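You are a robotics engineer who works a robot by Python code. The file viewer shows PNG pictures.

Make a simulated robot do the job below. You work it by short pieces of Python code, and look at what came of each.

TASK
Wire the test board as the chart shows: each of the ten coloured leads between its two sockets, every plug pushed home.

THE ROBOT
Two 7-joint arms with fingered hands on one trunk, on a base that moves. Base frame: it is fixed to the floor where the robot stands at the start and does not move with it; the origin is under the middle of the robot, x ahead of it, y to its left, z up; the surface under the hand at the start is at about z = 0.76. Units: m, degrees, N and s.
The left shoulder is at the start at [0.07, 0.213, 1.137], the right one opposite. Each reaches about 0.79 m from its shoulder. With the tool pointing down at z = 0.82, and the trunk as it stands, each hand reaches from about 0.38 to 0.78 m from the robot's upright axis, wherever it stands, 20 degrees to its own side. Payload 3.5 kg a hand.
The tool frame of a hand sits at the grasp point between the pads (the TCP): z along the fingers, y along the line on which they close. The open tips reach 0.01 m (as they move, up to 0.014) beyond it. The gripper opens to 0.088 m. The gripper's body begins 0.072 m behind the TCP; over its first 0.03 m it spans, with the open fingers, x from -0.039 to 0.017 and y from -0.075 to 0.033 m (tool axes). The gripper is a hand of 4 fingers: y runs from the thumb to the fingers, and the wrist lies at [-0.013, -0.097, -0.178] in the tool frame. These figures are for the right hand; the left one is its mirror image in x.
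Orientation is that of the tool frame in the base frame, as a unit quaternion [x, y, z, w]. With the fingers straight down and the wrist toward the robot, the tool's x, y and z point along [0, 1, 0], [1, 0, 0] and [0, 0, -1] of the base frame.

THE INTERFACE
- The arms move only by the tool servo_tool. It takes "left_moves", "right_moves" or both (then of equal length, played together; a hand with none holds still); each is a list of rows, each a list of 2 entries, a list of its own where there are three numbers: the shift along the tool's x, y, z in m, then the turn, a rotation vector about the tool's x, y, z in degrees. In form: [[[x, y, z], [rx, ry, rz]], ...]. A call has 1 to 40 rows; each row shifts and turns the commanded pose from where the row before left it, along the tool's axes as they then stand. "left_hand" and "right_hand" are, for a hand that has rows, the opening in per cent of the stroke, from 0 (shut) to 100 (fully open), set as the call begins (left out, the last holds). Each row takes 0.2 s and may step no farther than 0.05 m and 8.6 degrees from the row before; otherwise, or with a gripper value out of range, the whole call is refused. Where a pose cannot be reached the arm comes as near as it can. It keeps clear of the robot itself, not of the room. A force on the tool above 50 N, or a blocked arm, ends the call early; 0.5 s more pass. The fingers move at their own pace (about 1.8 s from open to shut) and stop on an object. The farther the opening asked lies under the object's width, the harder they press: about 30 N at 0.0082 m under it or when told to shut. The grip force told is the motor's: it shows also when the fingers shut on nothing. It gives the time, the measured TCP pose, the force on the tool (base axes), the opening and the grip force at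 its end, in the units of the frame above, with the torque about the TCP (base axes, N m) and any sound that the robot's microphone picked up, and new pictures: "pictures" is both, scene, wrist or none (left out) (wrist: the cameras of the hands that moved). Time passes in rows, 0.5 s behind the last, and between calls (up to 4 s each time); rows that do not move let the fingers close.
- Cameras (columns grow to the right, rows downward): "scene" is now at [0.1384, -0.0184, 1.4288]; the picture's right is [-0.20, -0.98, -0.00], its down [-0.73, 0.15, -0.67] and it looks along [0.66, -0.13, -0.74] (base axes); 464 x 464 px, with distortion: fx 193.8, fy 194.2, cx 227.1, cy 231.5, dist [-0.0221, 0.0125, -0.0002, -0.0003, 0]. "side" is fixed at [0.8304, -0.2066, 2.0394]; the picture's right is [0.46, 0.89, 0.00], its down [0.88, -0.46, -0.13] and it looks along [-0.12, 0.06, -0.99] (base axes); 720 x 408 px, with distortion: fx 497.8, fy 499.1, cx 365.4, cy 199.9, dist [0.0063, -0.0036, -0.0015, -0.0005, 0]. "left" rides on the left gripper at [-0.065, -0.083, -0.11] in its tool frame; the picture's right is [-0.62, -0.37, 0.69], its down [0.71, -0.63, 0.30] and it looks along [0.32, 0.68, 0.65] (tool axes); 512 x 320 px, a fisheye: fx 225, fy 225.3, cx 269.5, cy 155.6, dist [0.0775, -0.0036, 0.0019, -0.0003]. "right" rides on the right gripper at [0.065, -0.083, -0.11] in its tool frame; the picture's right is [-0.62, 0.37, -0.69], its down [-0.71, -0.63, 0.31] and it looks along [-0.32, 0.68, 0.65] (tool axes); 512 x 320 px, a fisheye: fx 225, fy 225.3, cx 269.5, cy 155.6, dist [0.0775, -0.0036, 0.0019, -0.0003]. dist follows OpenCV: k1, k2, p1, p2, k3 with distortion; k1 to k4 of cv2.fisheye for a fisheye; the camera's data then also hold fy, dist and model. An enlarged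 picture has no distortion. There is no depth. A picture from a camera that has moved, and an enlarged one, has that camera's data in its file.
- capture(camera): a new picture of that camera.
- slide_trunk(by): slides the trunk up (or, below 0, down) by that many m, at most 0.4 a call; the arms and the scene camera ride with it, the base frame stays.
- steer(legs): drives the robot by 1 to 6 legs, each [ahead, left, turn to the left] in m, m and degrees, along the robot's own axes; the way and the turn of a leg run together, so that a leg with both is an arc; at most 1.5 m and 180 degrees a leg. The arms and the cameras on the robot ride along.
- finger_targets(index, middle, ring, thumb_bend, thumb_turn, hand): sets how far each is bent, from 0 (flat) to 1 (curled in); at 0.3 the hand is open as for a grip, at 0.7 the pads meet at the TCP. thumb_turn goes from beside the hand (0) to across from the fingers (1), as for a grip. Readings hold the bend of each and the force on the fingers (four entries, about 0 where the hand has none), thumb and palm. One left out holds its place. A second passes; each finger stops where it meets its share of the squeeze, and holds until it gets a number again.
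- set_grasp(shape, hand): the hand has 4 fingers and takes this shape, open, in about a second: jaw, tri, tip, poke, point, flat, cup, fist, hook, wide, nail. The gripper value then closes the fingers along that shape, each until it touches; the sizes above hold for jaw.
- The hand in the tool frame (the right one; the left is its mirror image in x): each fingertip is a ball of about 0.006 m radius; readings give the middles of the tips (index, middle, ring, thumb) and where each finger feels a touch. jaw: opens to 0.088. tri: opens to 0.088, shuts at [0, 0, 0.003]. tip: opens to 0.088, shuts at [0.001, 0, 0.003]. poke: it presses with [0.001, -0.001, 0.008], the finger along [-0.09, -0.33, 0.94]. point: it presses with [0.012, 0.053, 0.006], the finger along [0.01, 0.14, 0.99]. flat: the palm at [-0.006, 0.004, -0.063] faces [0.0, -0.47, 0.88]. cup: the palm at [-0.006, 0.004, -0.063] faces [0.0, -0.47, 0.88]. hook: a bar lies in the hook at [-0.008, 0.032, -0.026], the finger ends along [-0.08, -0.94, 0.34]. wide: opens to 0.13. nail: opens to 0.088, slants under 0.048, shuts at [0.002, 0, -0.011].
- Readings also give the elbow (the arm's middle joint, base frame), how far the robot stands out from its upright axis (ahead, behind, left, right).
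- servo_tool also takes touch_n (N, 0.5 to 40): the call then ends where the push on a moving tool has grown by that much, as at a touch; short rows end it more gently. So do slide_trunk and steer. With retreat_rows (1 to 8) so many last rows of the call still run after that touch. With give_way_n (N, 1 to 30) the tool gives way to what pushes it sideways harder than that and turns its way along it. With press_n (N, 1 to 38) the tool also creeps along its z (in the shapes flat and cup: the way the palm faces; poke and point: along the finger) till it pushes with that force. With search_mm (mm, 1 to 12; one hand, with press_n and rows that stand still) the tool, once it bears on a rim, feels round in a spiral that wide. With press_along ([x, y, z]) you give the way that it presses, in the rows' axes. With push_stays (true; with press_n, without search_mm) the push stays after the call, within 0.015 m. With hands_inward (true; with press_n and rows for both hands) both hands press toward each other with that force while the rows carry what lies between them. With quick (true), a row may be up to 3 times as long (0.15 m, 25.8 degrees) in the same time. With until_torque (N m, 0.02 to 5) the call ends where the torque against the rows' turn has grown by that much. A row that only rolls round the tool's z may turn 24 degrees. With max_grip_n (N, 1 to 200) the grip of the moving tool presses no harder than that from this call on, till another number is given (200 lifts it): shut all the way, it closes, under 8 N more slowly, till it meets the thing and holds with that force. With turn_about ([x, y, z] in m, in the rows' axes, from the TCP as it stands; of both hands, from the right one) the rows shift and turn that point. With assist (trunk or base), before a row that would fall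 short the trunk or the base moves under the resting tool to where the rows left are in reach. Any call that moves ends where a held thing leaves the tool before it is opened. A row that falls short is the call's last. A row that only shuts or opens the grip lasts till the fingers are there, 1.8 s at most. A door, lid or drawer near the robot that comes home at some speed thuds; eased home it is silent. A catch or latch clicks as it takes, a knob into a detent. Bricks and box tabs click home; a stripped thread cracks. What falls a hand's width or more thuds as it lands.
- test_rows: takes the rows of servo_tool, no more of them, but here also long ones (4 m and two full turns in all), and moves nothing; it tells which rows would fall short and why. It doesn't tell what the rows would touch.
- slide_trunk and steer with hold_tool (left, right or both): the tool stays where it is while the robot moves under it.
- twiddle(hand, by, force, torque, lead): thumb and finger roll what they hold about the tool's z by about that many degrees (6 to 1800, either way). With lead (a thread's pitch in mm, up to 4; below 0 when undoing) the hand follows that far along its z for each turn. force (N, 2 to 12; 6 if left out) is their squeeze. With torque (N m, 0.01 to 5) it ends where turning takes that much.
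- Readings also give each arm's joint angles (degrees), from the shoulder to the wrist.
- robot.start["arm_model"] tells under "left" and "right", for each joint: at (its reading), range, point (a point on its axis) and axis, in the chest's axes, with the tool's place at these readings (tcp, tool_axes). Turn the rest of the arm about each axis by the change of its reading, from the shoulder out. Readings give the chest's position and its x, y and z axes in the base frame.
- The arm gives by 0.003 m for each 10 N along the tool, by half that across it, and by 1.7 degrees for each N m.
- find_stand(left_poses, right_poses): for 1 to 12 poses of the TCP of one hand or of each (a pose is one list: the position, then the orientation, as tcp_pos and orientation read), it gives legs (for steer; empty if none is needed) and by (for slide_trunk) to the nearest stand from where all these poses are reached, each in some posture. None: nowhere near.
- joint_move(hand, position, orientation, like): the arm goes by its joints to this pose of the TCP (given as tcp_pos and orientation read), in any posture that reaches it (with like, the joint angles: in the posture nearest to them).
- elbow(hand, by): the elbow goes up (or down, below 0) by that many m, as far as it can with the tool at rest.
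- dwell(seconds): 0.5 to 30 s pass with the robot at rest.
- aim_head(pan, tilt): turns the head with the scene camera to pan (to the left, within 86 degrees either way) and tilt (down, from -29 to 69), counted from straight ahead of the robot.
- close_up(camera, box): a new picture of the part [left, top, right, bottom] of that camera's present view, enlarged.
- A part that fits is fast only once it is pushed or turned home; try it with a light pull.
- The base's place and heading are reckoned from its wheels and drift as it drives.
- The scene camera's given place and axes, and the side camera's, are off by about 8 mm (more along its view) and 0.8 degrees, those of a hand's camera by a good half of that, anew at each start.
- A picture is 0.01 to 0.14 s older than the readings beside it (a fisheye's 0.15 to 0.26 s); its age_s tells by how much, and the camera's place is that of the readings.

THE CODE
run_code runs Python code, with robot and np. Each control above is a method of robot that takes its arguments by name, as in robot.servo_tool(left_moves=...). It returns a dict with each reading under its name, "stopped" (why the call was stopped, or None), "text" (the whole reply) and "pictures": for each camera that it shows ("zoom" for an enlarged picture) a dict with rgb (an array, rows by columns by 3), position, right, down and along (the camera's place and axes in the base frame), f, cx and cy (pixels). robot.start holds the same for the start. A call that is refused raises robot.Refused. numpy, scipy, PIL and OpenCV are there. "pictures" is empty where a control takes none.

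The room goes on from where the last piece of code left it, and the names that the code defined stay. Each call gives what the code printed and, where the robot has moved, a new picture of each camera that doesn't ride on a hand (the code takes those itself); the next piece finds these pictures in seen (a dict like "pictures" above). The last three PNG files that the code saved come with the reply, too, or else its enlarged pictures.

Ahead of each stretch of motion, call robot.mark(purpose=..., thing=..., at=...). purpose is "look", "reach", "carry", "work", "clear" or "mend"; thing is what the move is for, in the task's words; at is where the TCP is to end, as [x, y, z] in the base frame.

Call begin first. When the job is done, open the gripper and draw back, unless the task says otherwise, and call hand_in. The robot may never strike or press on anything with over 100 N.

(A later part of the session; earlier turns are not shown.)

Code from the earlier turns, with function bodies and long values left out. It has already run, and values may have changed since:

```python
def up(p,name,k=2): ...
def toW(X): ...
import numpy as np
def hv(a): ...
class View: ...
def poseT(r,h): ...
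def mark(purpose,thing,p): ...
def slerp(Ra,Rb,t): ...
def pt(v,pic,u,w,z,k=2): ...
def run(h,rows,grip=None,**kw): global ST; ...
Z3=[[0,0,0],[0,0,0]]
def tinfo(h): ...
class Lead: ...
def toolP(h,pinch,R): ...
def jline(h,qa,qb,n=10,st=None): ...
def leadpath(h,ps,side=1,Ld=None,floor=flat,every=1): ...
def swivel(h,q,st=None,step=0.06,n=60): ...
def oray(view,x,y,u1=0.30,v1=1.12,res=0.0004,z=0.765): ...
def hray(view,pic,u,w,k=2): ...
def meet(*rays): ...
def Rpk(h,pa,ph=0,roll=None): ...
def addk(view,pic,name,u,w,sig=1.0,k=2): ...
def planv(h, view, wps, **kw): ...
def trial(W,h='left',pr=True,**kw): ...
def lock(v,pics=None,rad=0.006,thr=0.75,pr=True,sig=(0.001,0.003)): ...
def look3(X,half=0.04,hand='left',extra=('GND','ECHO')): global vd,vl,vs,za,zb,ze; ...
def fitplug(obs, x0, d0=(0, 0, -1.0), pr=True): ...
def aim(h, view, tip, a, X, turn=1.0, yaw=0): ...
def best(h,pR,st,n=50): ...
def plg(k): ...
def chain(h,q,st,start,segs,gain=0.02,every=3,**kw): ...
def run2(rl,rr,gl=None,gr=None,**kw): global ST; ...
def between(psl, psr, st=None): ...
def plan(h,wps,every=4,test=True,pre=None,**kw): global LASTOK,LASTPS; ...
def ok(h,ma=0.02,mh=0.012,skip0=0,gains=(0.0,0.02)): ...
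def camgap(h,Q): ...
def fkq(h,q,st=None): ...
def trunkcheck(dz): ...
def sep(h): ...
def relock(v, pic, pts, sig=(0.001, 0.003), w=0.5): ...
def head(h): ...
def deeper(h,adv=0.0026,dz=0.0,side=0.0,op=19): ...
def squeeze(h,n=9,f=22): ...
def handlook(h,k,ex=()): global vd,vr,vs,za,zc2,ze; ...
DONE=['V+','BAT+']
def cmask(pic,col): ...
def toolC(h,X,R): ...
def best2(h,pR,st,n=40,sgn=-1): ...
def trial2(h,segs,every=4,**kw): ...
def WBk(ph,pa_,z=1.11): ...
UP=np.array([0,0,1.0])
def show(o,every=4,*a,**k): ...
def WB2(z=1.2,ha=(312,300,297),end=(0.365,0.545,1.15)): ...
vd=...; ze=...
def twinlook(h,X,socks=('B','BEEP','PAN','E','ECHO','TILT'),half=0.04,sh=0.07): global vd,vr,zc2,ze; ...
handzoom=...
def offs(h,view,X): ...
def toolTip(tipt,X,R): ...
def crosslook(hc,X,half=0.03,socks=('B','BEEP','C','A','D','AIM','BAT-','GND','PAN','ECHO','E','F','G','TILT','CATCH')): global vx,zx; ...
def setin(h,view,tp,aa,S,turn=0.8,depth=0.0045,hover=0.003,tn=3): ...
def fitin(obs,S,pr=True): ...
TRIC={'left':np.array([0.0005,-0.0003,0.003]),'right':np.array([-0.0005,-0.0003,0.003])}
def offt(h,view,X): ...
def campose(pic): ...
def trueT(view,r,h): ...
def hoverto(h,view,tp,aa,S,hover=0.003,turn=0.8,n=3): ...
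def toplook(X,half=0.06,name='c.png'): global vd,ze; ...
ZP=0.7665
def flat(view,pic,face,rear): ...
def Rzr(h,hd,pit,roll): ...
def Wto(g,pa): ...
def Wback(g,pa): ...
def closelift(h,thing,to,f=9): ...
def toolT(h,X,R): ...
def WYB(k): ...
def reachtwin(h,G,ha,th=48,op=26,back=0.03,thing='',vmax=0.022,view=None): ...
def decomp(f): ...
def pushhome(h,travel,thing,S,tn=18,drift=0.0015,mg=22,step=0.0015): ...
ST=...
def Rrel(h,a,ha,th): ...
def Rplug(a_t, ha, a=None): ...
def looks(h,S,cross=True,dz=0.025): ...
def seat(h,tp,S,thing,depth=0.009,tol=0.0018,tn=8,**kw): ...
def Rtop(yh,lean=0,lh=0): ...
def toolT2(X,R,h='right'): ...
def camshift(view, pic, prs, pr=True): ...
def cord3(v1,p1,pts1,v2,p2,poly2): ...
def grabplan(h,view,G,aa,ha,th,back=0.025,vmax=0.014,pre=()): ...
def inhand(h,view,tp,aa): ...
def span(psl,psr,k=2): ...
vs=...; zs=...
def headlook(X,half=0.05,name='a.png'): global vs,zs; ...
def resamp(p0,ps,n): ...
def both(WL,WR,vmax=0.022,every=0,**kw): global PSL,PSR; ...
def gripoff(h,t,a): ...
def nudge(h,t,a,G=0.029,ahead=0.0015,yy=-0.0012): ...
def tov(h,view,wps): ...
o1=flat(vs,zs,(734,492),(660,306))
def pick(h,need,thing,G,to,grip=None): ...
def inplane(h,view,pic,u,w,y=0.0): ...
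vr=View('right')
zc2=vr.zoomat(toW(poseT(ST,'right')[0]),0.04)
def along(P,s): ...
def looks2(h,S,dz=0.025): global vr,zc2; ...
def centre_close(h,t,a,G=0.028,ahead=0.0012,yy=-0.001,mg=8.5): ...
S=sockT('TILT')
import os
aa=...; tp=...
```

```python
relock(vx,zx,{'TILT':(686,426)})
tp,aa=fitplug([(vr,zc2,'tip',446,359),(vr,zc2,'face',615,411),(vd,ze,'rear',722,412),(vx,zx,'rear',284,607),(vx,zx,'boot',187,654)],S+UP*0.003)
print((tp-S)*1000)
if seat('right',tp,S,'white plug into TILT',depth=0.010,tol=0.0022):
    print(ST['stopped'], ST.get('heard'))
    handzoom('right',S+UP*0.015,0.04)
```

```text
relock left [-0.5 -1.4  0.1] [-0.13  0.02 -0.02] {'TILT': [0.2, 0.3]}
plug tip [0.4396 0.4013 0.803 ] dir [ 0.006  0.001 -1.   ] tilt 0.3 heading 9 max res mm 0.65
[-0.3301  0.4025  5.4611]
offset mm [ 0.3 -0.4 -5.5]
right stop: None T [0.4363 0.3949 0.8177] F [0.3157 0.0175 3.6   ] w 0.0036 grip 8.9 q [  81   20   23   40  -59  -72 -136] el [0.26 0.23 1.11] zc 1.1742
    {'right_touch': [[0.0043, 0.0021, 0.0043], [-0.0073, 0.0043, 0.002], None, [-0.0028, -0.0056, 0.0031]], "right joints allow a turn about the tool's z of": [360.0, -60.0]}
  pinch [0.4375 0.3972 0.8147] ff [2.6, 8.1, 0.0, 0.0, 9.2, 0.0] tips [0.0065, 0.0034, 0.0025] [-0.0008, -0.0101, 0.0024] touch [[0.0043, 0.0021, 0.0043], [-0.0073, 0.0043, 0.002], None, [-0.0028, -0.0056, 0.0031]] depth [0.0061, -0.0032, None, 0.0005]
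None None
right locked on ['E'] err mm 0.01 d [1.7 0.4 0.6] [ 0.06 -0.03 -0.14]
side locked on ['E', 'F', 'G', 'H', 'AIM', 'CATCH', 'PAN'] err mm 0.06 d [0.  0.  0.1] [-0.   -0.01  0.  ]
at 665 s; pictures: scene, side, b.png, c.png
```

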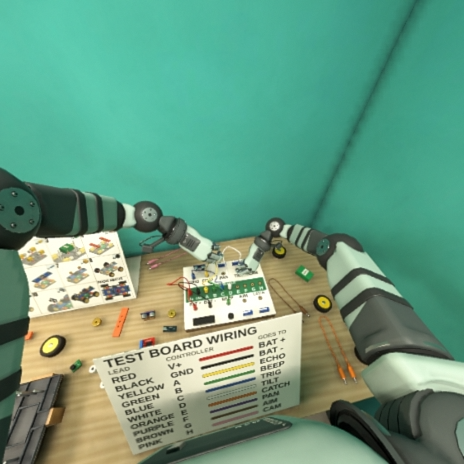

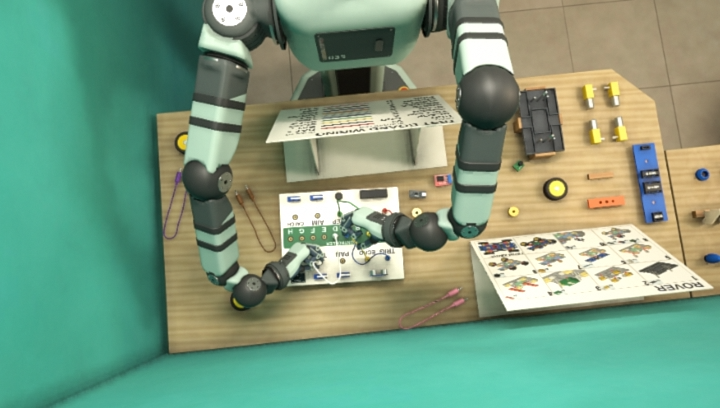

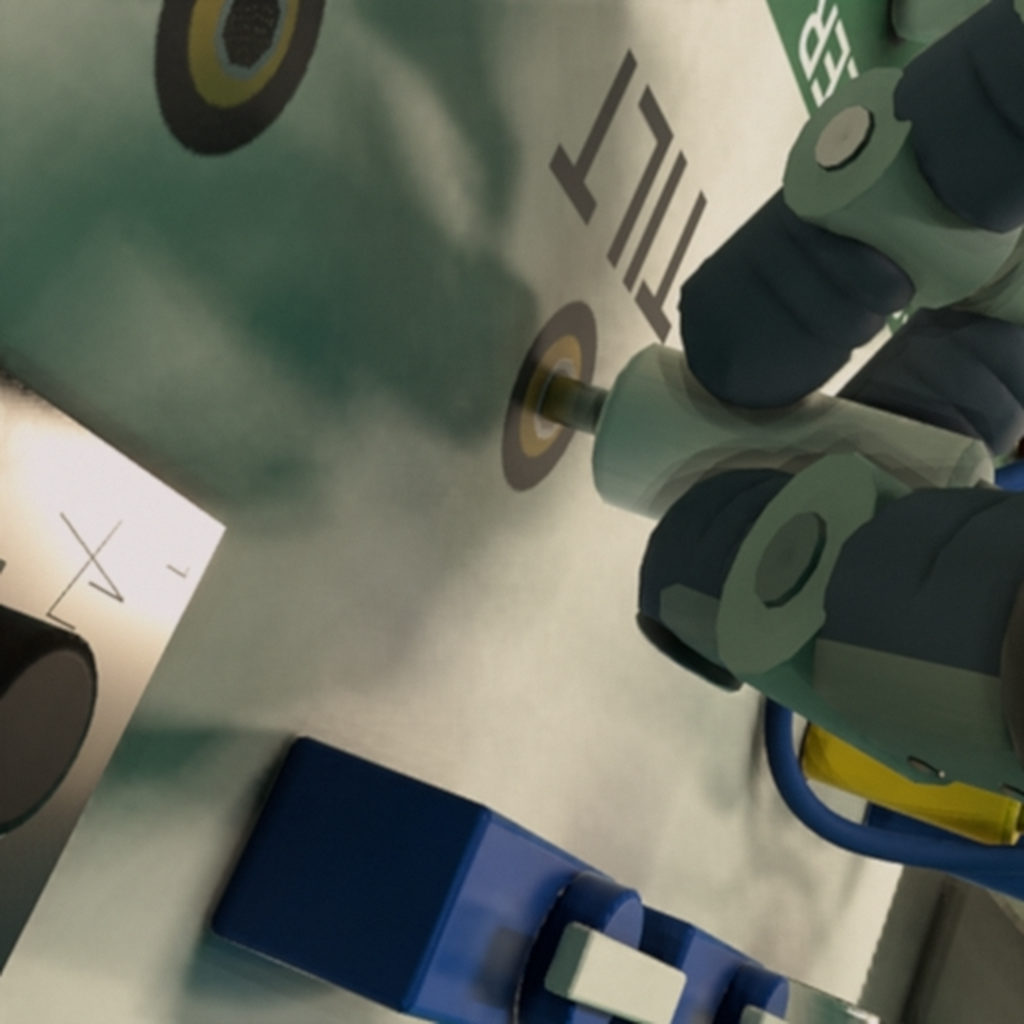

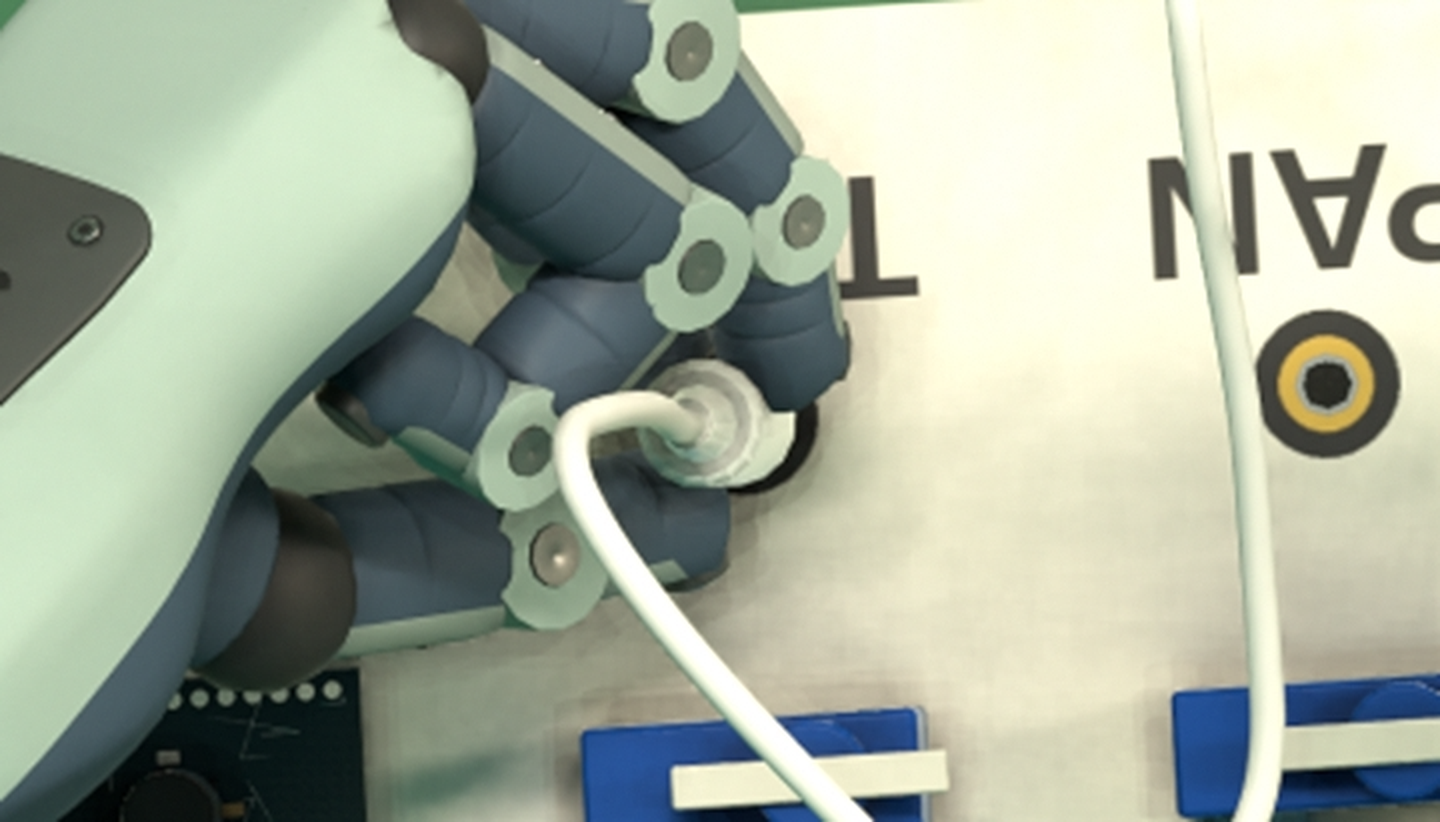

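```python
pushhome('right',0.012,'white plug home in TILT',S,tn=13,drift=0.0,mg=14)
print(ST['stopped'])
vr=View('right'); zc2=vr.zoomat(toW(S+UP*0.012),0.035); up(zc2,'b.png',2)
```

```text
right stop: None T [0.4372 0.3939 0.8097] F [-1.2937 -3.5237 11.4   ] w 0.0029 grip 13.8 q [  80   20   25   38  -58  -73 -137] el [0.25 0.23 1.1 ] zc 1.1747
    {'right_touch': [[0.0048, 0.0035, 0.0077], [-0.0055, 0.005, 0.004], None, [-0.0028, -0.0052, 0.0036]], "right joints allow a turn about the tool's z of": [360.0, -60.0], 'heard': 'snap'}
HEARD snap
  pinch [0.4385 0.3962 0.8067] ff [8.6, 12.9, 0.1, 0.0, 16.3, 0.0] tips [0.0064, 0.0028, 0.0027] [-0.0008, -0.0091, 0.0018] touch [[0.0048, 0.0035, 0.0077], [-0.0055, 0.005, 0.004], None, [-0.0028, -0.0052, 0.0036]] depth [0.009, -0.0005, None, 0.0008]
None
at 667 s; pictures: scene, side, b.png
```

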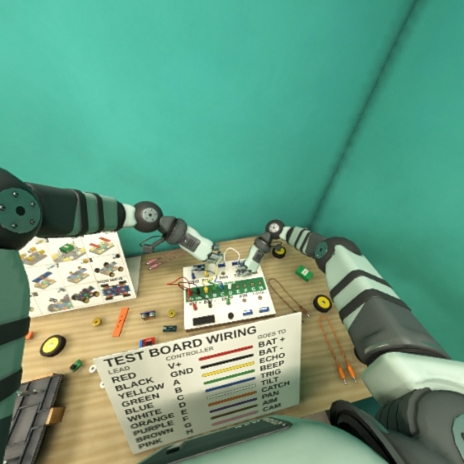

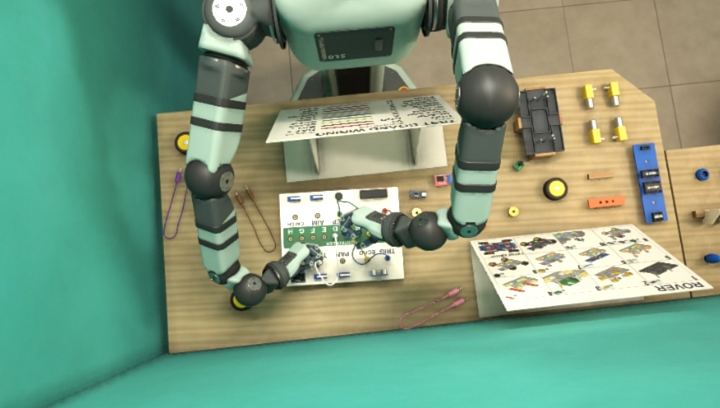

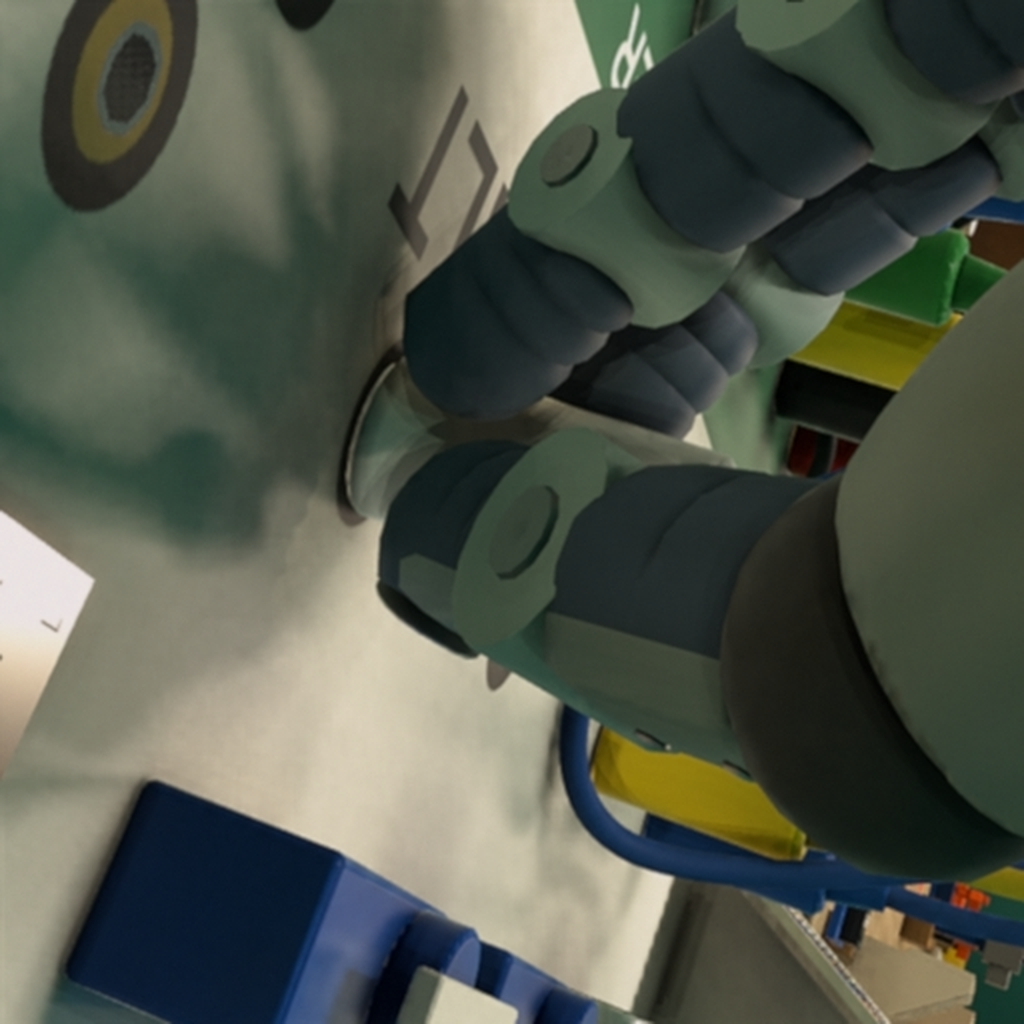

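```python
DONE.append('TILT')
print(o1)
headlook(np.array([0.07,0.17,ZP]),0.05,'a.png')
for n in ['ok','tov','planv','plan','both','between','camshift','flat','Rtop','Rins','Rrel','Rplug','toolT','toolTip']:
    print('=====',n); print(decomp(globals()[n])[:1200])
```

```text
(array([0.0456, 0.1822, 0.7665]), array([-0.9944,  0.1052,  0.    ]), np.float64(173.9598342624058))
scene locked on ['E', 'F', 'G', 'H', 'AIM', 'CATCH', 'PAN'] err mm 0.03 d [-0.1  0.   0. ] [ 0.    0.   -0.02]
===== ok
good=LASTOK; gain=each(gains); o=sim(h,LASTPS,ST[(h+'_joint angles')],standT(ST),gain)[skip0:None]; <MAKE_FUNCTION >; IF_TRUE (<code>(o())bool(<)ma) ->268; <MAKE_FUNCTION >; IF_TRUE (<code>(o())bool(<)mh) ->268; IF_TRUE gain ->220; <JUMP_BACKWARD to L1>; <MAKE_FUNCTION >; IF_TRUE (<code>(o())bool(>)0.004) ->268; <JUMP_BACKWARD to L1>; good=False; <JUMP_BACKWARD to L1>; max; IF_TRUE good ->316; print('NOT RUN: margins too small or out of reach'); return good
===== tov
pt_=trueT(view,ST,h)#0; Rt_=trueT(view,ST,h)#1; p=poseT(ST,h)#0; R=poseT(ST,h)#1; M=(R@Rt_.T); a=each(wps)#0; b=each(wps)#1;   append [(p+(M@(a-pt_))),(M@b)]; <JUMP_BACKWARD to L1>; wps; b=b; a=a; return []; <SWAP>; ?; <SWAP>; b=?; a=?; <RERAISE >
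===== planv
pt_=trueT(view,ST,h)#0; Rt=trueT(view,ST,h)#1; p=poseT(ST,h)#0; R=poseT(ST,h)#1; M=(R@Rt.T); a=each(wps)#0; b=each(wps)#1;   append [(p+(M@(a-pt_))),(M@b)]; <JUMP_BACKWARD to L1>; wps; b=b; a=a; <BUILD_MAP >; <DICT_MERGE >; <CALL_FUNCTION_EX >; return kw; plan; <SWAP>; b=[h,[]]; a=?; <RERAISE >
===== plan
p=poseT(ST,h)#0; R=poseT(ST,h)#1; IF_TRUE pre ->58; pre; pre=[]; IF_FALSE pre ->94; <JUMP_FORWARD to L3>; <BUILD_MAP >; <DICT_MERGE >; <CALL_FUNCTION_EX >; ps=([([[p,R]]+list(wps))]+kw); rows=torows(p,R,ps); LASTPS=ps; LASTOK=True; gain=each((0.0, 0.02)); o=sim(h,ps,ST[(h+'_joint angles')],standT(ST),gain); IF_FALSE every ->306; IF_FALSE gain ->306; show(o,every); x=each(o);   append x['cl']; <JUMP_BACKWARD to L6>; o; x=x; i=int(np.argmin([])); x=each(o);   append x['ch']; <JUMP_BACKWARD to L8>; o; x=x; j=int(np.argmin([])); <MAKE_FUNCTION >; 'gain'(gain,('arm %.3f %s @%d'%[o[i]['cl'],o[i]['w'],i]),('hand %.3f %s @%d'%[o[j]['ch'],o[j]['wh'],j]),'maxerr %.3f',(max%<code>(o())),'end q',np.round(o[-1]['q']).astype(int)); <JUMP_BACKWARD to L4>; print; IF_FALSE test ->1064; k=int(np.ceil((len(ps)/40))); IF_FALSE (kbool(==)1) ->848; <JUMP_FORWARD to L12>; tr=torows(p,R,(ps[[(k-1),-1,k]][None:39]+[ps[-1]])); <BUILD_MAP >; <BUILD_MAP >; <DICT_MERGE >; <CALL_FUNCTION_EX >; t=tr['text'].split('\n')[0]; LASTOK=('every row is in reach' in t); print(len(rows),'rows:',t[None:330]); return rows; (); x=robot.test_rows; <RERAISE >; rows; x=(0.0, 0.02); <RERAISE >
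===== both
plan('left',WL,every,vmax kw('every', 'vmax')); <BUILD_MAP >; <DICT_MERGE >; <CALL_FUNCTION_EX >; a=kw; psl=LASTPS; plan('right',WR,every,vmax kw('every', 'vmax')); <BUILD_MAP >; <DICT_MERGE >; <CALL_FUNCTION_EX >; b=kw; psr=LASTPS; n=max(len(psl),len(psr)); l0=poseT(ST,'left'); r0=poseT(ST,'right'); PSL=resamp(l0,psl,n); PSR=resamp(r0,psr,n); d=between(PSL,PSR); x=each(zip(PSL,PSR))#0; y=each(zip(PSL,PSR))#1;   append np.linalg.norm((x[0]-y[0])); <JUMP_BACKWARD to L1>; zip(PSL,PSR); y=y; x=x; print('hand distance',np.round([][[None,None,2]],3)); IF_FALSE a ->664; a; return [torows(l0[0],l0[1],PSL),torows(r0[0],r0[1],PSR),b,d]; ok; y=ok; x=('left',); <RERAISE >
===== between
IF_TRUE st ->48; st; st=standT(ST); n=max(len(psl),len(psr)); <BUILD_MAP >; S=?; h=each([['left',psl],['right',psr]])#0; ps=each([['left',psl],['right',psr]])#1; IF_TRUE list(ps) ->210; list(ps); ps=[poseT(ST,h)]; ps=(ps+=([ps[-1]]*(n-len(ps)))); o=sim(h,ps,ST[(h+'_joint angles')],st,0.02); a=ARM[h]; Rs=Rz(st[2]); c=np.array([st[0],st[1],st[3]]); x=each(o);   append x['q']; <JUMP_BACKWARD to L4>; o; x=x; X=a.armsph(a.fk(np.radians([]))[2])#0; r=a.armsph(a.fk(np.radians([]))[2])#1; p=each(ps)#0; _=each(ps)#1;   append p; <JUMP_BACKWARD to L6>; ps; _=_; p=p; _=each(ps)#0; R=each(ps)#1;   append R; <JUMP_BACKWARD to L8>; ps; R=R; _=_; Xh=handsph(h,np.array([]),np.array([]))#0; rh=handsph(h,np.array([]),np.array([]))#1; p=each(ps)#0; _=each(ps)#1;   append p; <JUMP_BACKWARD to L10>; ps; _=_; p=p; S[h]=[np.concatenate([((X@Rs.T)+c),Xh,np.array([])[[[None,None],None]]],1),np.r_[[r,rh,0.02]]]; <JUMP_BACKWARD to L2>; [['left',psl],['right',psr]]; D=((np.linalg.norm((S['left'][0][[[None,None],[None,None],None]]-S['right'][0][[[None,None],None]]),-1 kw('axis',))-S['left'][1][[[None,None],None]])-S['right'][1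]); m=D.min((1, 2)); print(('arms apart %.3f @%d'%[m.min(),m.argmin()])); return m.mi
===== camshift
A=np.zeros((3, 3)); b=np.zeros(3); rs=[]; X=each(prs)#0; u=each(prs)#1#0; w=each(prs)#1#1; o=hray(view,pic,u,w)#0; d=hray(view,pic,u,w)#1; o=toT(o); d=(RT.T@d); M=(np.eye(3)-np.outer(d,d)); A=(A+=M); b=(b+=(M@(np.array(X)-o))); rs.append([M,(np.array(X)-o)]); <JUMP_BACKWARD to L1>; prs; lam=0.004; t=np.linalg.solve((A+(lam*np.eye(3))),b); IF_FALSE pr ->798; M=each(rs)#0; v=each(rs)#1;   append (1000*np.linalg.norm((M@(v-t)))); <JUMP_BACKWARD to L3>; rs; v=v; M=M; print('cam shift mm',np.round((t*1000),1),'res',np.round([],2)); return t; <SWAP>; ?; <SWAP>; v=?; M=?; <RERAISE >
===== flat
  append ZP; <CALL_INTRINSIC_1 INTRINSIC_LIST_TO_TUPLE>; <CALL_FUNCTION_EX >; f=[view,pic]+face;   append ZP; <CALL_INTRINSIC_1 INTRINSIC_LIST_TO_TUPLE>; <CALL_FUNCTION_EX >; r=[view,pic]+rear; a=((f-r)/np.linalg.norm((f-r))); m=((f+r)/2); tip=(m+(a*0.026)); pa=np.degrees(np.arctan2(a[1],a[0])); print(('len %.1f tip'%(1000*np.linalg.norm((f-r)))),tip,('pa %.1f'%pa)); return [tip,a,pa]
===== Rtop
y=hv(yh); z=-UP; R=np.stack([np.cross(y,z),y,z],1); return (rv((np.radians(lean)*np.cross(z,hv(lh))))@R)
===== Rins
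return Rgrip(hand,DN,hv(ha),th)
===== Rrel
n=(hv(ha)-(a*(hv(ha)@a))); n=(n/=np.linalg.norm(n)); return [Rgrip(h,a,n,th),n]
===== Rplug
IF_NOT_NONE a ->22; <JUMP_FORWARD to L2>; a=a; z=np.array([]+(0, 0, 1.0)); e=(z-(a_t*(z@a_t))); e=(e/=np.linalg.norm(e)); n=(hv(ha)-(a*(hv(ha)@a))); n=(n/=np.linalg.norm(n)); return (np.stack([a,n,np.cross(a,n)],1)@np.stack([a_t,e,np.cross(a_t,e)],1).T)
===== toolT
return [(np.array(X,float)-(R@TRIC[h])),R]
===== toolTip
return [(np.array(X,float)-(R@tipt)),R]
at 667 s; pictures: a.png
```

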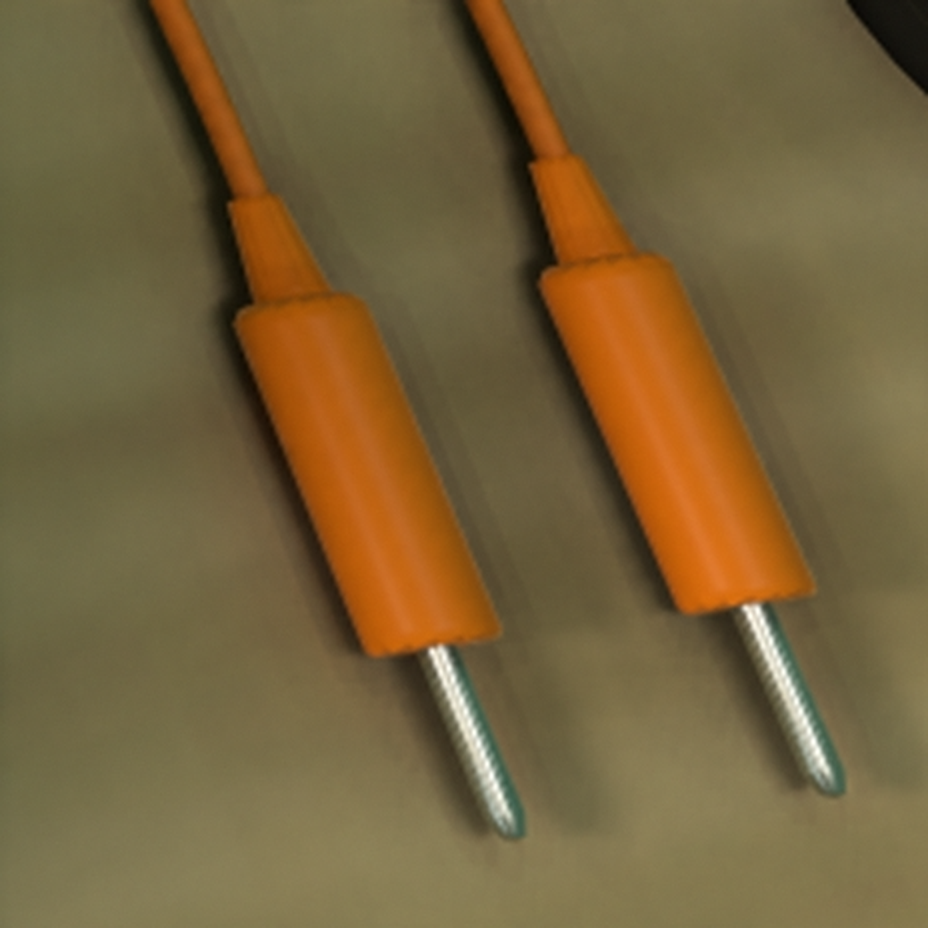

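```python
o1=flat(vs,zs,(434,644),(298,308)); o2=flat(vs,zs,(747,601),(605,268))
print(np.linalg.norm(o1[0]-o2[0]))
print(TRIC)
G=o1[0]-o1[1]*0.026
yh=o1[2]-90
p,R=poseT(ST,'right')
print(head('right'))
b=-hv(head('right'))
pre=[(p+UP*0.0035,R),(p+UP*0.0035,R)]
Rg=Rtop(yh)
W=[(p+b*0.03+UP*0.02,R),(np.array([0.395,0.32,0.865]),slerp(R,Rg,0.25)),(np.array([0.28,0.275,0.89]),slerp(R,Rg,0.7)),(np.array([0.16,0.245,0.855]),Rg),toolT('right',G+np.array([0.004,0.004,0.045]),Rg),toolT('right',G+UP*0.022,Rg)]
rows=plan('right',W,vmax=0.03)
print(ok('right'))
between([],LASTPS)
```

```text
len 25.2 tip [0.0455 0.1821 0.7665] pa 174.2
len 25.2 tip [0.0426 0.1524 0.7665] pa 173.7
0.02986532785278034
{'left': array([ 0.0005, -0.0003,  0.003 ]), 'right': array([-0.0005, -0.0003,  0.003 ])}
67.03359271586459
gain 0.0 arm 0.047 wallR @23 hand -0.000 partsF @0 maxerr 0.000 end q [ 108   43  -47  122  -55  -18 -147]
   0 [0.435 0.388 0.814] q [  81   21   25   40  -55  -73 -140] e 0.000 arm 0.059 chart hand -0.000 partsF self 0.10
   4 [0.404 0.329 0.859] q [ 101   28    6   68  -54  -60 -137] e 0.000 arm 0.121 chart hand 0.061 board self 0.11
   8 [0.349 0.297 0.881] q [ 120   30   -8   94  -43  -46 -133] e 0.000 arm 0.123 wallR hand 0.082 partsN self 0.12
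   12 [0.273 0.273 0.89 ] q [ 133   32  -21  116  -35  -34 -130] e 0.000 arm 0.118 wallR hand 0.084 partsN self 0.12
   16 [0.192 0.255 0.867] q [ 136   33  -32  130  -32  -20 -128] e 0.000 arm 0.113 wallR hand 0.054 chart self 0.12
   20 [0.097 0.203 0.833] q [ 129   42  -50  131  -38  -20 -146] e 0.000 arm 0.072 wallR hand 0.059 wheels self 0.15
   23 [0.071 0.18  0.792] q [ 119   50  -46  123  -41  -20 -150] e 0.000 arm 0.048 wallR hand 0.040 wheels self 0.16
gain 0.02 arm 0.048 wallR @23 hand -0.000 partsF @0 maxerr 0.000 end q [ 119   50  -46  123  -41  -20 -150]
24 rows: every row is in reach
NOT RUN: margins too small or out of reach
False
arms apart 0.140 @0
at 667 s; pictures: scene, side
```

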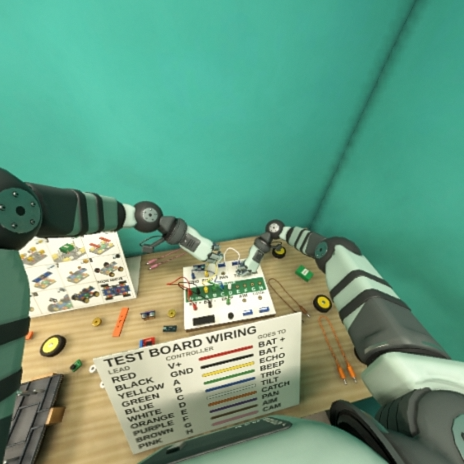

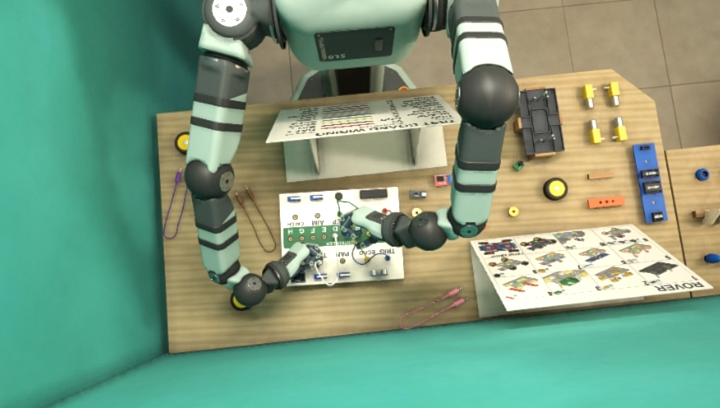

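```python
rows=plan('right',W,vmax=0.03,pre=pre,every=0)
good=ok('right',skip0=4)
if good:
    mark('clear','white plug in TILT',W[1][0])
    run('right',rows[:7],23)
    print(ST['stopped'])
    if not ST['stopped']:
        mark('reach','orange plug',W[-1][0])
        run('right',rows[7:]+[Z3]*2,20)
        print(ST['stopped']); tinfo('right')
        vr=View('right'); zc2=vr.zoomat(toW(G+np.array([0,-0.01,0.005])),0.045); up(zc2,'b.png',2)
        toplook(np.array([0.40,0.42,0.83]),0.1,'c.png')
        headlook(np.array([0.41,0.43,0.87]),0.1,'a.png')
```

```text
gain 0.0 arm 0.047 wallR @25 hand -0.006 partsF @0 maxerr 0.000 end q [ 108   43  -47  122  -55  -18 -147]
gain 0.02 arm 0.048 wallR @25 hand -0.006 partsF @0 maxerr 0.000 end q [ 119   50  -46  123  -41  -20 -150]
26 rows: every row is in reach
right stop: None T [0.4009 0.332  0.8541] F [ 0.8156 -0.43    0.2   ] w 0.0196 grip 0.2 q [ 100   23   -3   64  -69  -54 -127] el [0.25 0.2  1.19] zc 1.1739
    {"right joints allow a turn about the tool's z of": [170.0, -60.0]}
None
right stop: None T [0.071  0.1805 0.7878] F [-0.893  -0.4611 -1.2   ] w 0.019 grip 0.0 q [ 109   44  -47  123  -53  -17 -148] el [0.17 0.1  1.22] zc 1.1747
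    {'left_mean force': [-0.11, -0.22, -0.2], 'right_mean force': [0.12, 0.19, 0.06], "right joints allow a turn about the tool's z of": [110.0, -60.0]}
None
  pinch [0.071  0.1802 0.7838] ff [0.0, 0.0, 0.0, 0.0, 0.1, 0.1] tips [0.007, 0.0146, 0.0031] [-0.0001, -0.0148, 0.0032] touch None depth None
side locked on ['E', 'F', 'G', 'H', 'CATCH', 'PAN', 'CAM', 'AIM'] err mm 0.07 d [0.  0.  0.2] [-0.   -0.    0.02]
scene locked on ['E', 'F', 'H', 'AIM', 'CATCH', 'G', 'PAN', 'CAM'] err mm 0.06 d [-0.2  0.   0.1] [-0.    0.01 -0.01]
at 674 s; pictures: scene, side, b.png, c.png, a.png
```

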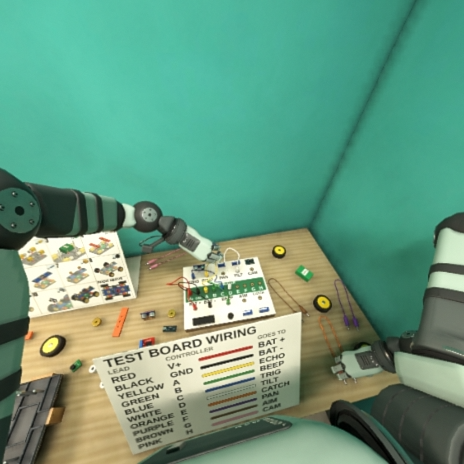

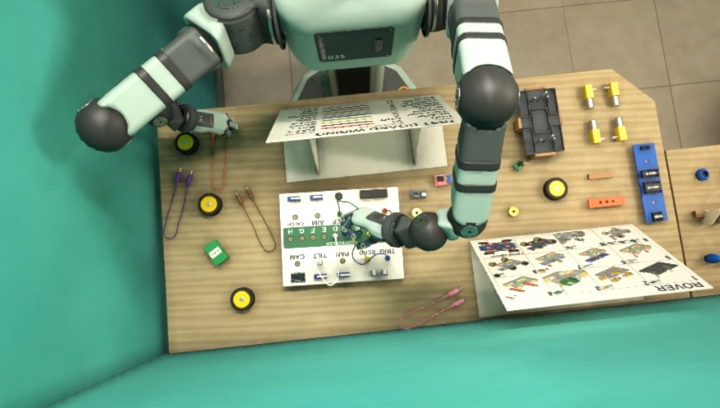

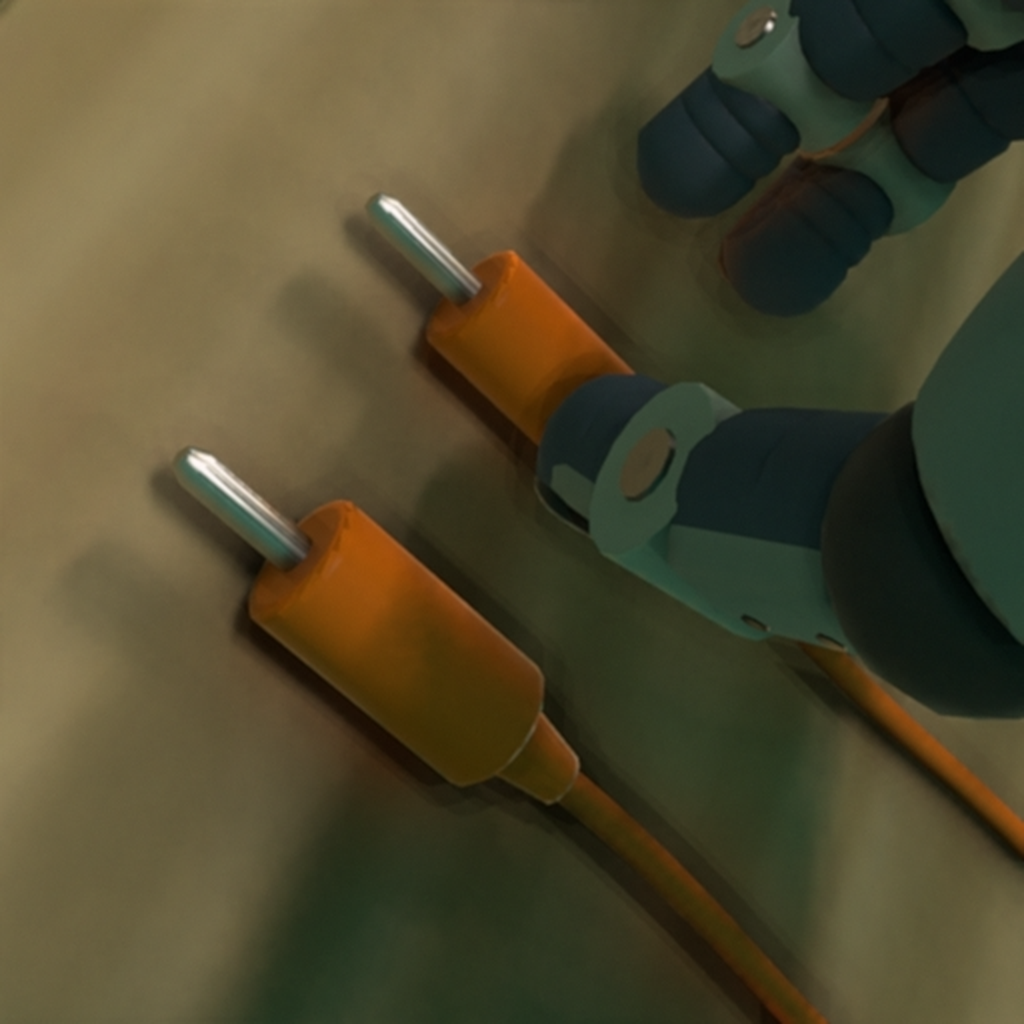

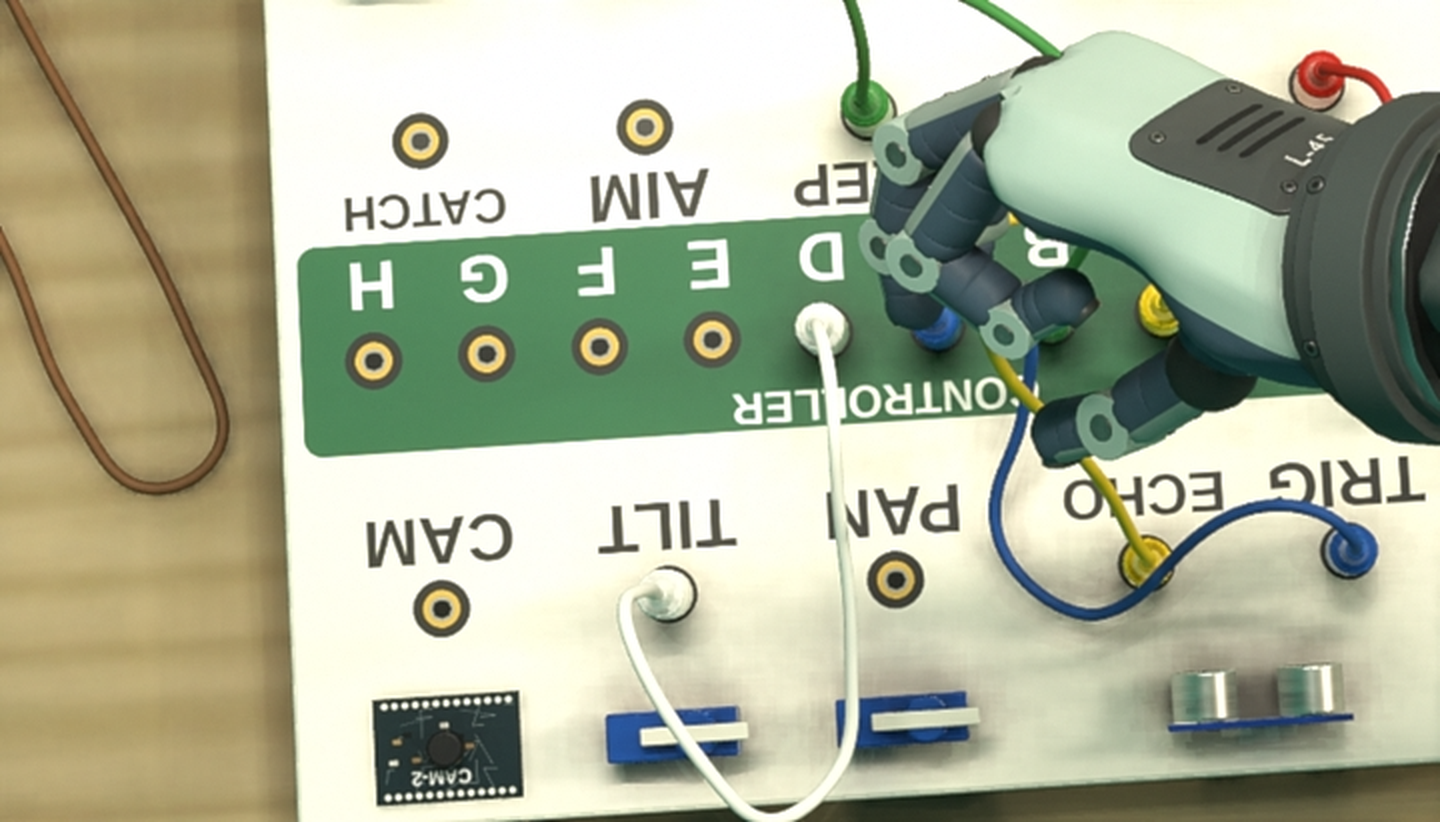

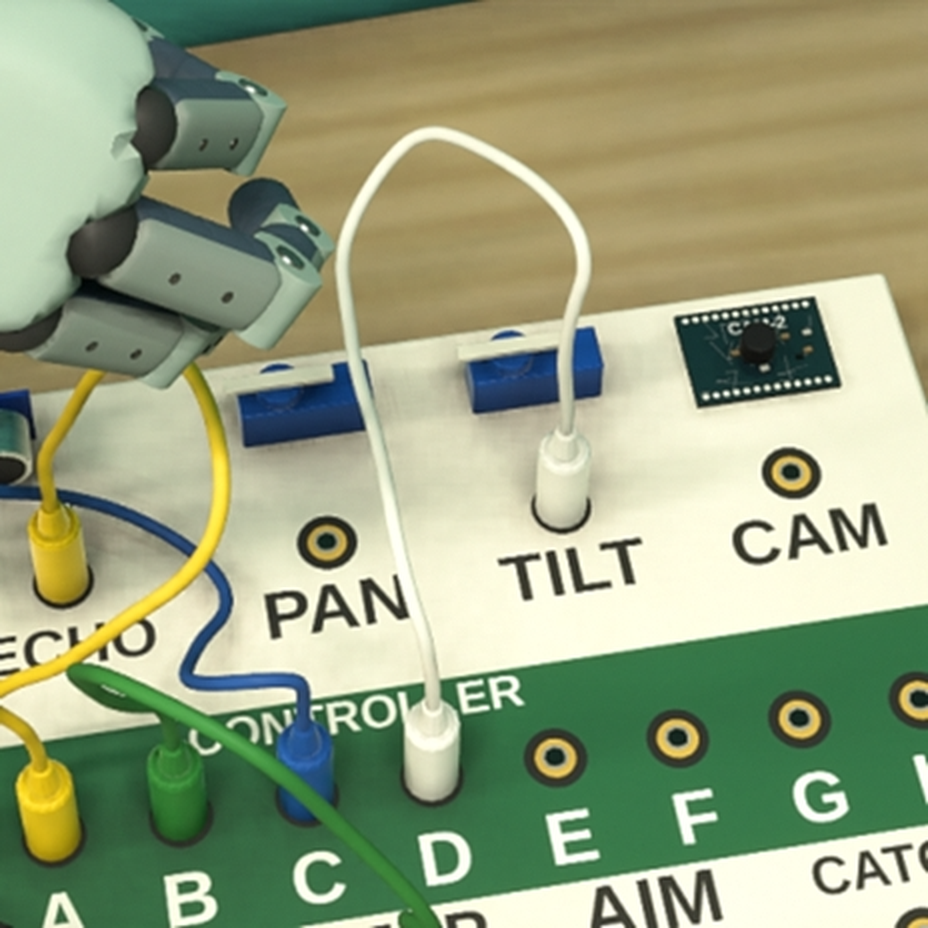

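```python
Pw=cord3(vs,zs,[(432,700),(425,640),(400,550),(375,440),(350,340),(343,260),(375,180),(435,133),(500,160),(560,205),(583,265),(570,330),(567,425)],vd,ze,[(822,330),(833,400),(840,520),(850,650),(850,740),(830,790),(780,820),(730,795),(670,725),(635,660),(625,610),(640,590),(665,592)])
print(np.round(Pw,3))
t=camshift(vr,zc2,[(o1[0],(373,201)),(o1[0]-o1[1]*0.0135,(468,293)),(o2[0],(181,459)),(o2[0]-o2[1]*0.0135,(299,557)),(o2[0]-o2[1]*0.047,(565,783))])
pt_,Rt=trueT(vr,ST,'right')
tri=pt_+Rt@TRIC['right']+t
need=G-tri
print(tri,need*1000)
```

```text
(432, 700) [808. 803.] [0.5009 0.4174 0.59  ] 0.1
(425, 640) [808. 803.] [0.4996 0.42   0.6303] 0.0
(400, 550) [830. 378.] [0.3947 0.449  0.872 ] 0.0
(375, 440) [839. 511.] [0.4253 0.4482 0.8658] 0.0
(350, 340) [850. 740.] [0.4792 0.4436 0.823 ] 0.2
(343, 260) [849. 640.] [0.4553 0.4491 0.8912] 0.0
(375, 180) [808. 803.] [0.4916 0.4349 0.8678] 0.1
(435, 133) [744. 802.] [0.4894 0.4215 0.8849] 0.1
(500, 160) [685. 743.] [0.4747 0.4099 0.891 ] 0.0
(560, 205) [637. 663.] [0.4558 0.4011 0.8974] 0.0
(583, 265) [625. 610.] [0.4435 0.3988 0.8914] 0.1
(570, 330) [644. 590.] [0.4393 0.4019 0.8735] 0.0
(567, 425) [648. 685.] [0.4616 0.394  0.7972] 0.0
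[[0.501 0.417 0.59 ]
 [0.5   0.42  0.63 ]
 [0.395 0.449 0.872]
 [0.425 0.448 0.866]
 [0.479 0.444 0.823]
 [0.455 0.449 0.891]
 [0.492 0.435 0.868]
 [0.489 0.421 0.885]
 [0.475 0.41  0.891]
 [0.456 0.401 0.897]
 [0.444 0.399 0.891]
 [0.439 0.402 0.874]
 [0.462 0.394 0.797]]
cam shift mm [ 2.   0.9 -3. ] res [0.33 0.38 0.28 0.1  0.79]
[0.073  0.1817 0.7827] [ -1.6015  -2.2565 -16.2281]
at 674 s; pictures: none, as the robot has not moved
```

```python
tri0=pt_+Rt@TRIC['right']
print(tri0, poseT(ST,'right')[0])
for z in (ZP,ZP+0.0015,ZP+0.003):
    a=pt(vr,zc2,373,201,z); f=pt(vr,zc2,468,293,z); a2=pt(vr,zc2,181,459,z); b2=pt(vr,zc2,565,783,z)
    Gc=f-o1[1]*0.0125
    print(z,np.round((Gc-tri0)*1000,1),'len2 %.1f'%(1000*np.linalg.norm(a2-b2)),'sep %.1f'%(1000*np.linalg.norm(a-a2)))
```

```text
[0.071  0.1808 0.7857] [0.071  0.1805 0.7878]
0.7665 [ -0.6  -0.7 -19.2] len2 48.8 sep 30.5
0.7679999999999999 [ -1.3  -1.6 -17.7] len2 48.2 sep 30.1
0.7695 [ -2.   -2.5 -16.2] len2 47.6 sep 29.8
at 674 s; pictures: none, as the robot has not moved
```

```python
need=np.array([-0.0016,-0.002,-0.0168])
g=pick('right',need,'orange plug',G,np.array([0.36,0.415,1.22]))
print(g)
vr=View('right'); zc2=vr.zoomat(toW(G+np.array([0,-0.005,0.008])),0.04); up(zc2,'b.png',2)
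```

```text
right stop: stopped in row 11 (right hand): the force on the tool changed by as much as was asked; the commanded pose now lies on the row's line, as far along as the tool got T [0.0674 0.1793 0.7704] F [-0.649   0.2808  2.6   ] w 0.0175 grip 0.0 q [ 105   46  -43  120  -52  -16 -148] el [0.17 0.09 1.21] zc 1.1747
    {'right_touch': [None, None, None, [0.0031, -0.0178, 0.0105]], "right joints allow a turn about the tool's z of": [140.0, -60.0], 'stopped in row 11 (right hand)': "the force on the tool changed by as much as was asked; the commanded pose now lies on the row's line, as far along as the tool got"}
  pinch [0.0674 0.179  0.7664] ff [0.1, 0.1, 0.0, 0.0, 3.3, 0.0] tips [0.007, 0.0146, 0.0031] [0.0005, -0.0152, 0.0032] touch [None, None, None, [0.0031, -0.0178, 0.0105]] depth [None, None, None, 0.0104]
right stop: None T [0.0673 0.1789 0.7706] F [-0.186  -0.0736  1.3   ] w 0.0073 grip 4.6 q [ 105   46  -43  120  -52  -16 -148] el [0.17 0.09 1.21] zc 1.1747
    {'left_mean force': [0.03, 0.16, 0.08], 'right_mean force': [-0.2, -0.29, 1.28], 'right_touch': [[0.0073, 0.0057, 0.0037], [-0.0064, 0.0058, 0.0047], None, [-0.0001, -0.0059, 0.0045]], "right joints allow a turn about the tool's z of": [140.0, -60.0]}
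  pinch [0.0672 0.1786 0.7666] ff [2.5, 3.1, 0.1, 0.0, 6.5, 0.0] tips [0.007, 0.0095, 0.0032] [-0.0001, -0.0097, 0.003] touch [[0.0073, 0.0057, 0.0037], [-0.0064, 0.0058, 0.0047], None, [-0.0001, -0.0059, 0.0045]] depth [0.0037, 0.0047, None, 0.0045]
right stop: None T [0.0691 0.1792 0.7775] F [ 0.5541 -0.8562  0.2   ] w 0.0047 grip 6.6 q [ 107   45  -45  121  -52  -17 -148] el [0.17 0.09 1.21] zc 1.1747
    {'right_touch': [[0.0072, 0.0063, 0.0044], [-0.0072, 0.0061, 0.0042], None, [0.0002, -0.0062, 0.004]], "right joints allow a turn about the tool's z of": [120.0, -50.0]}
  pinch [0.069  0.1789 0.7735] ff [2.7, 3.9, 0.0, 0.1, 6.8, 0.1] tips [0.0068, 0.0096, 0.004] [-0.0001, -0.0097, 0.003] touch [[0.0072, 0.0063, 0.0044], [-0.0072, 0.0061, 0.0042], None, [0.0002, -0.0062, 0.004]] depth [0.0044, 0.0043, None, 0.004]
True
at 681 s; pictures: scene, side, b.png
```

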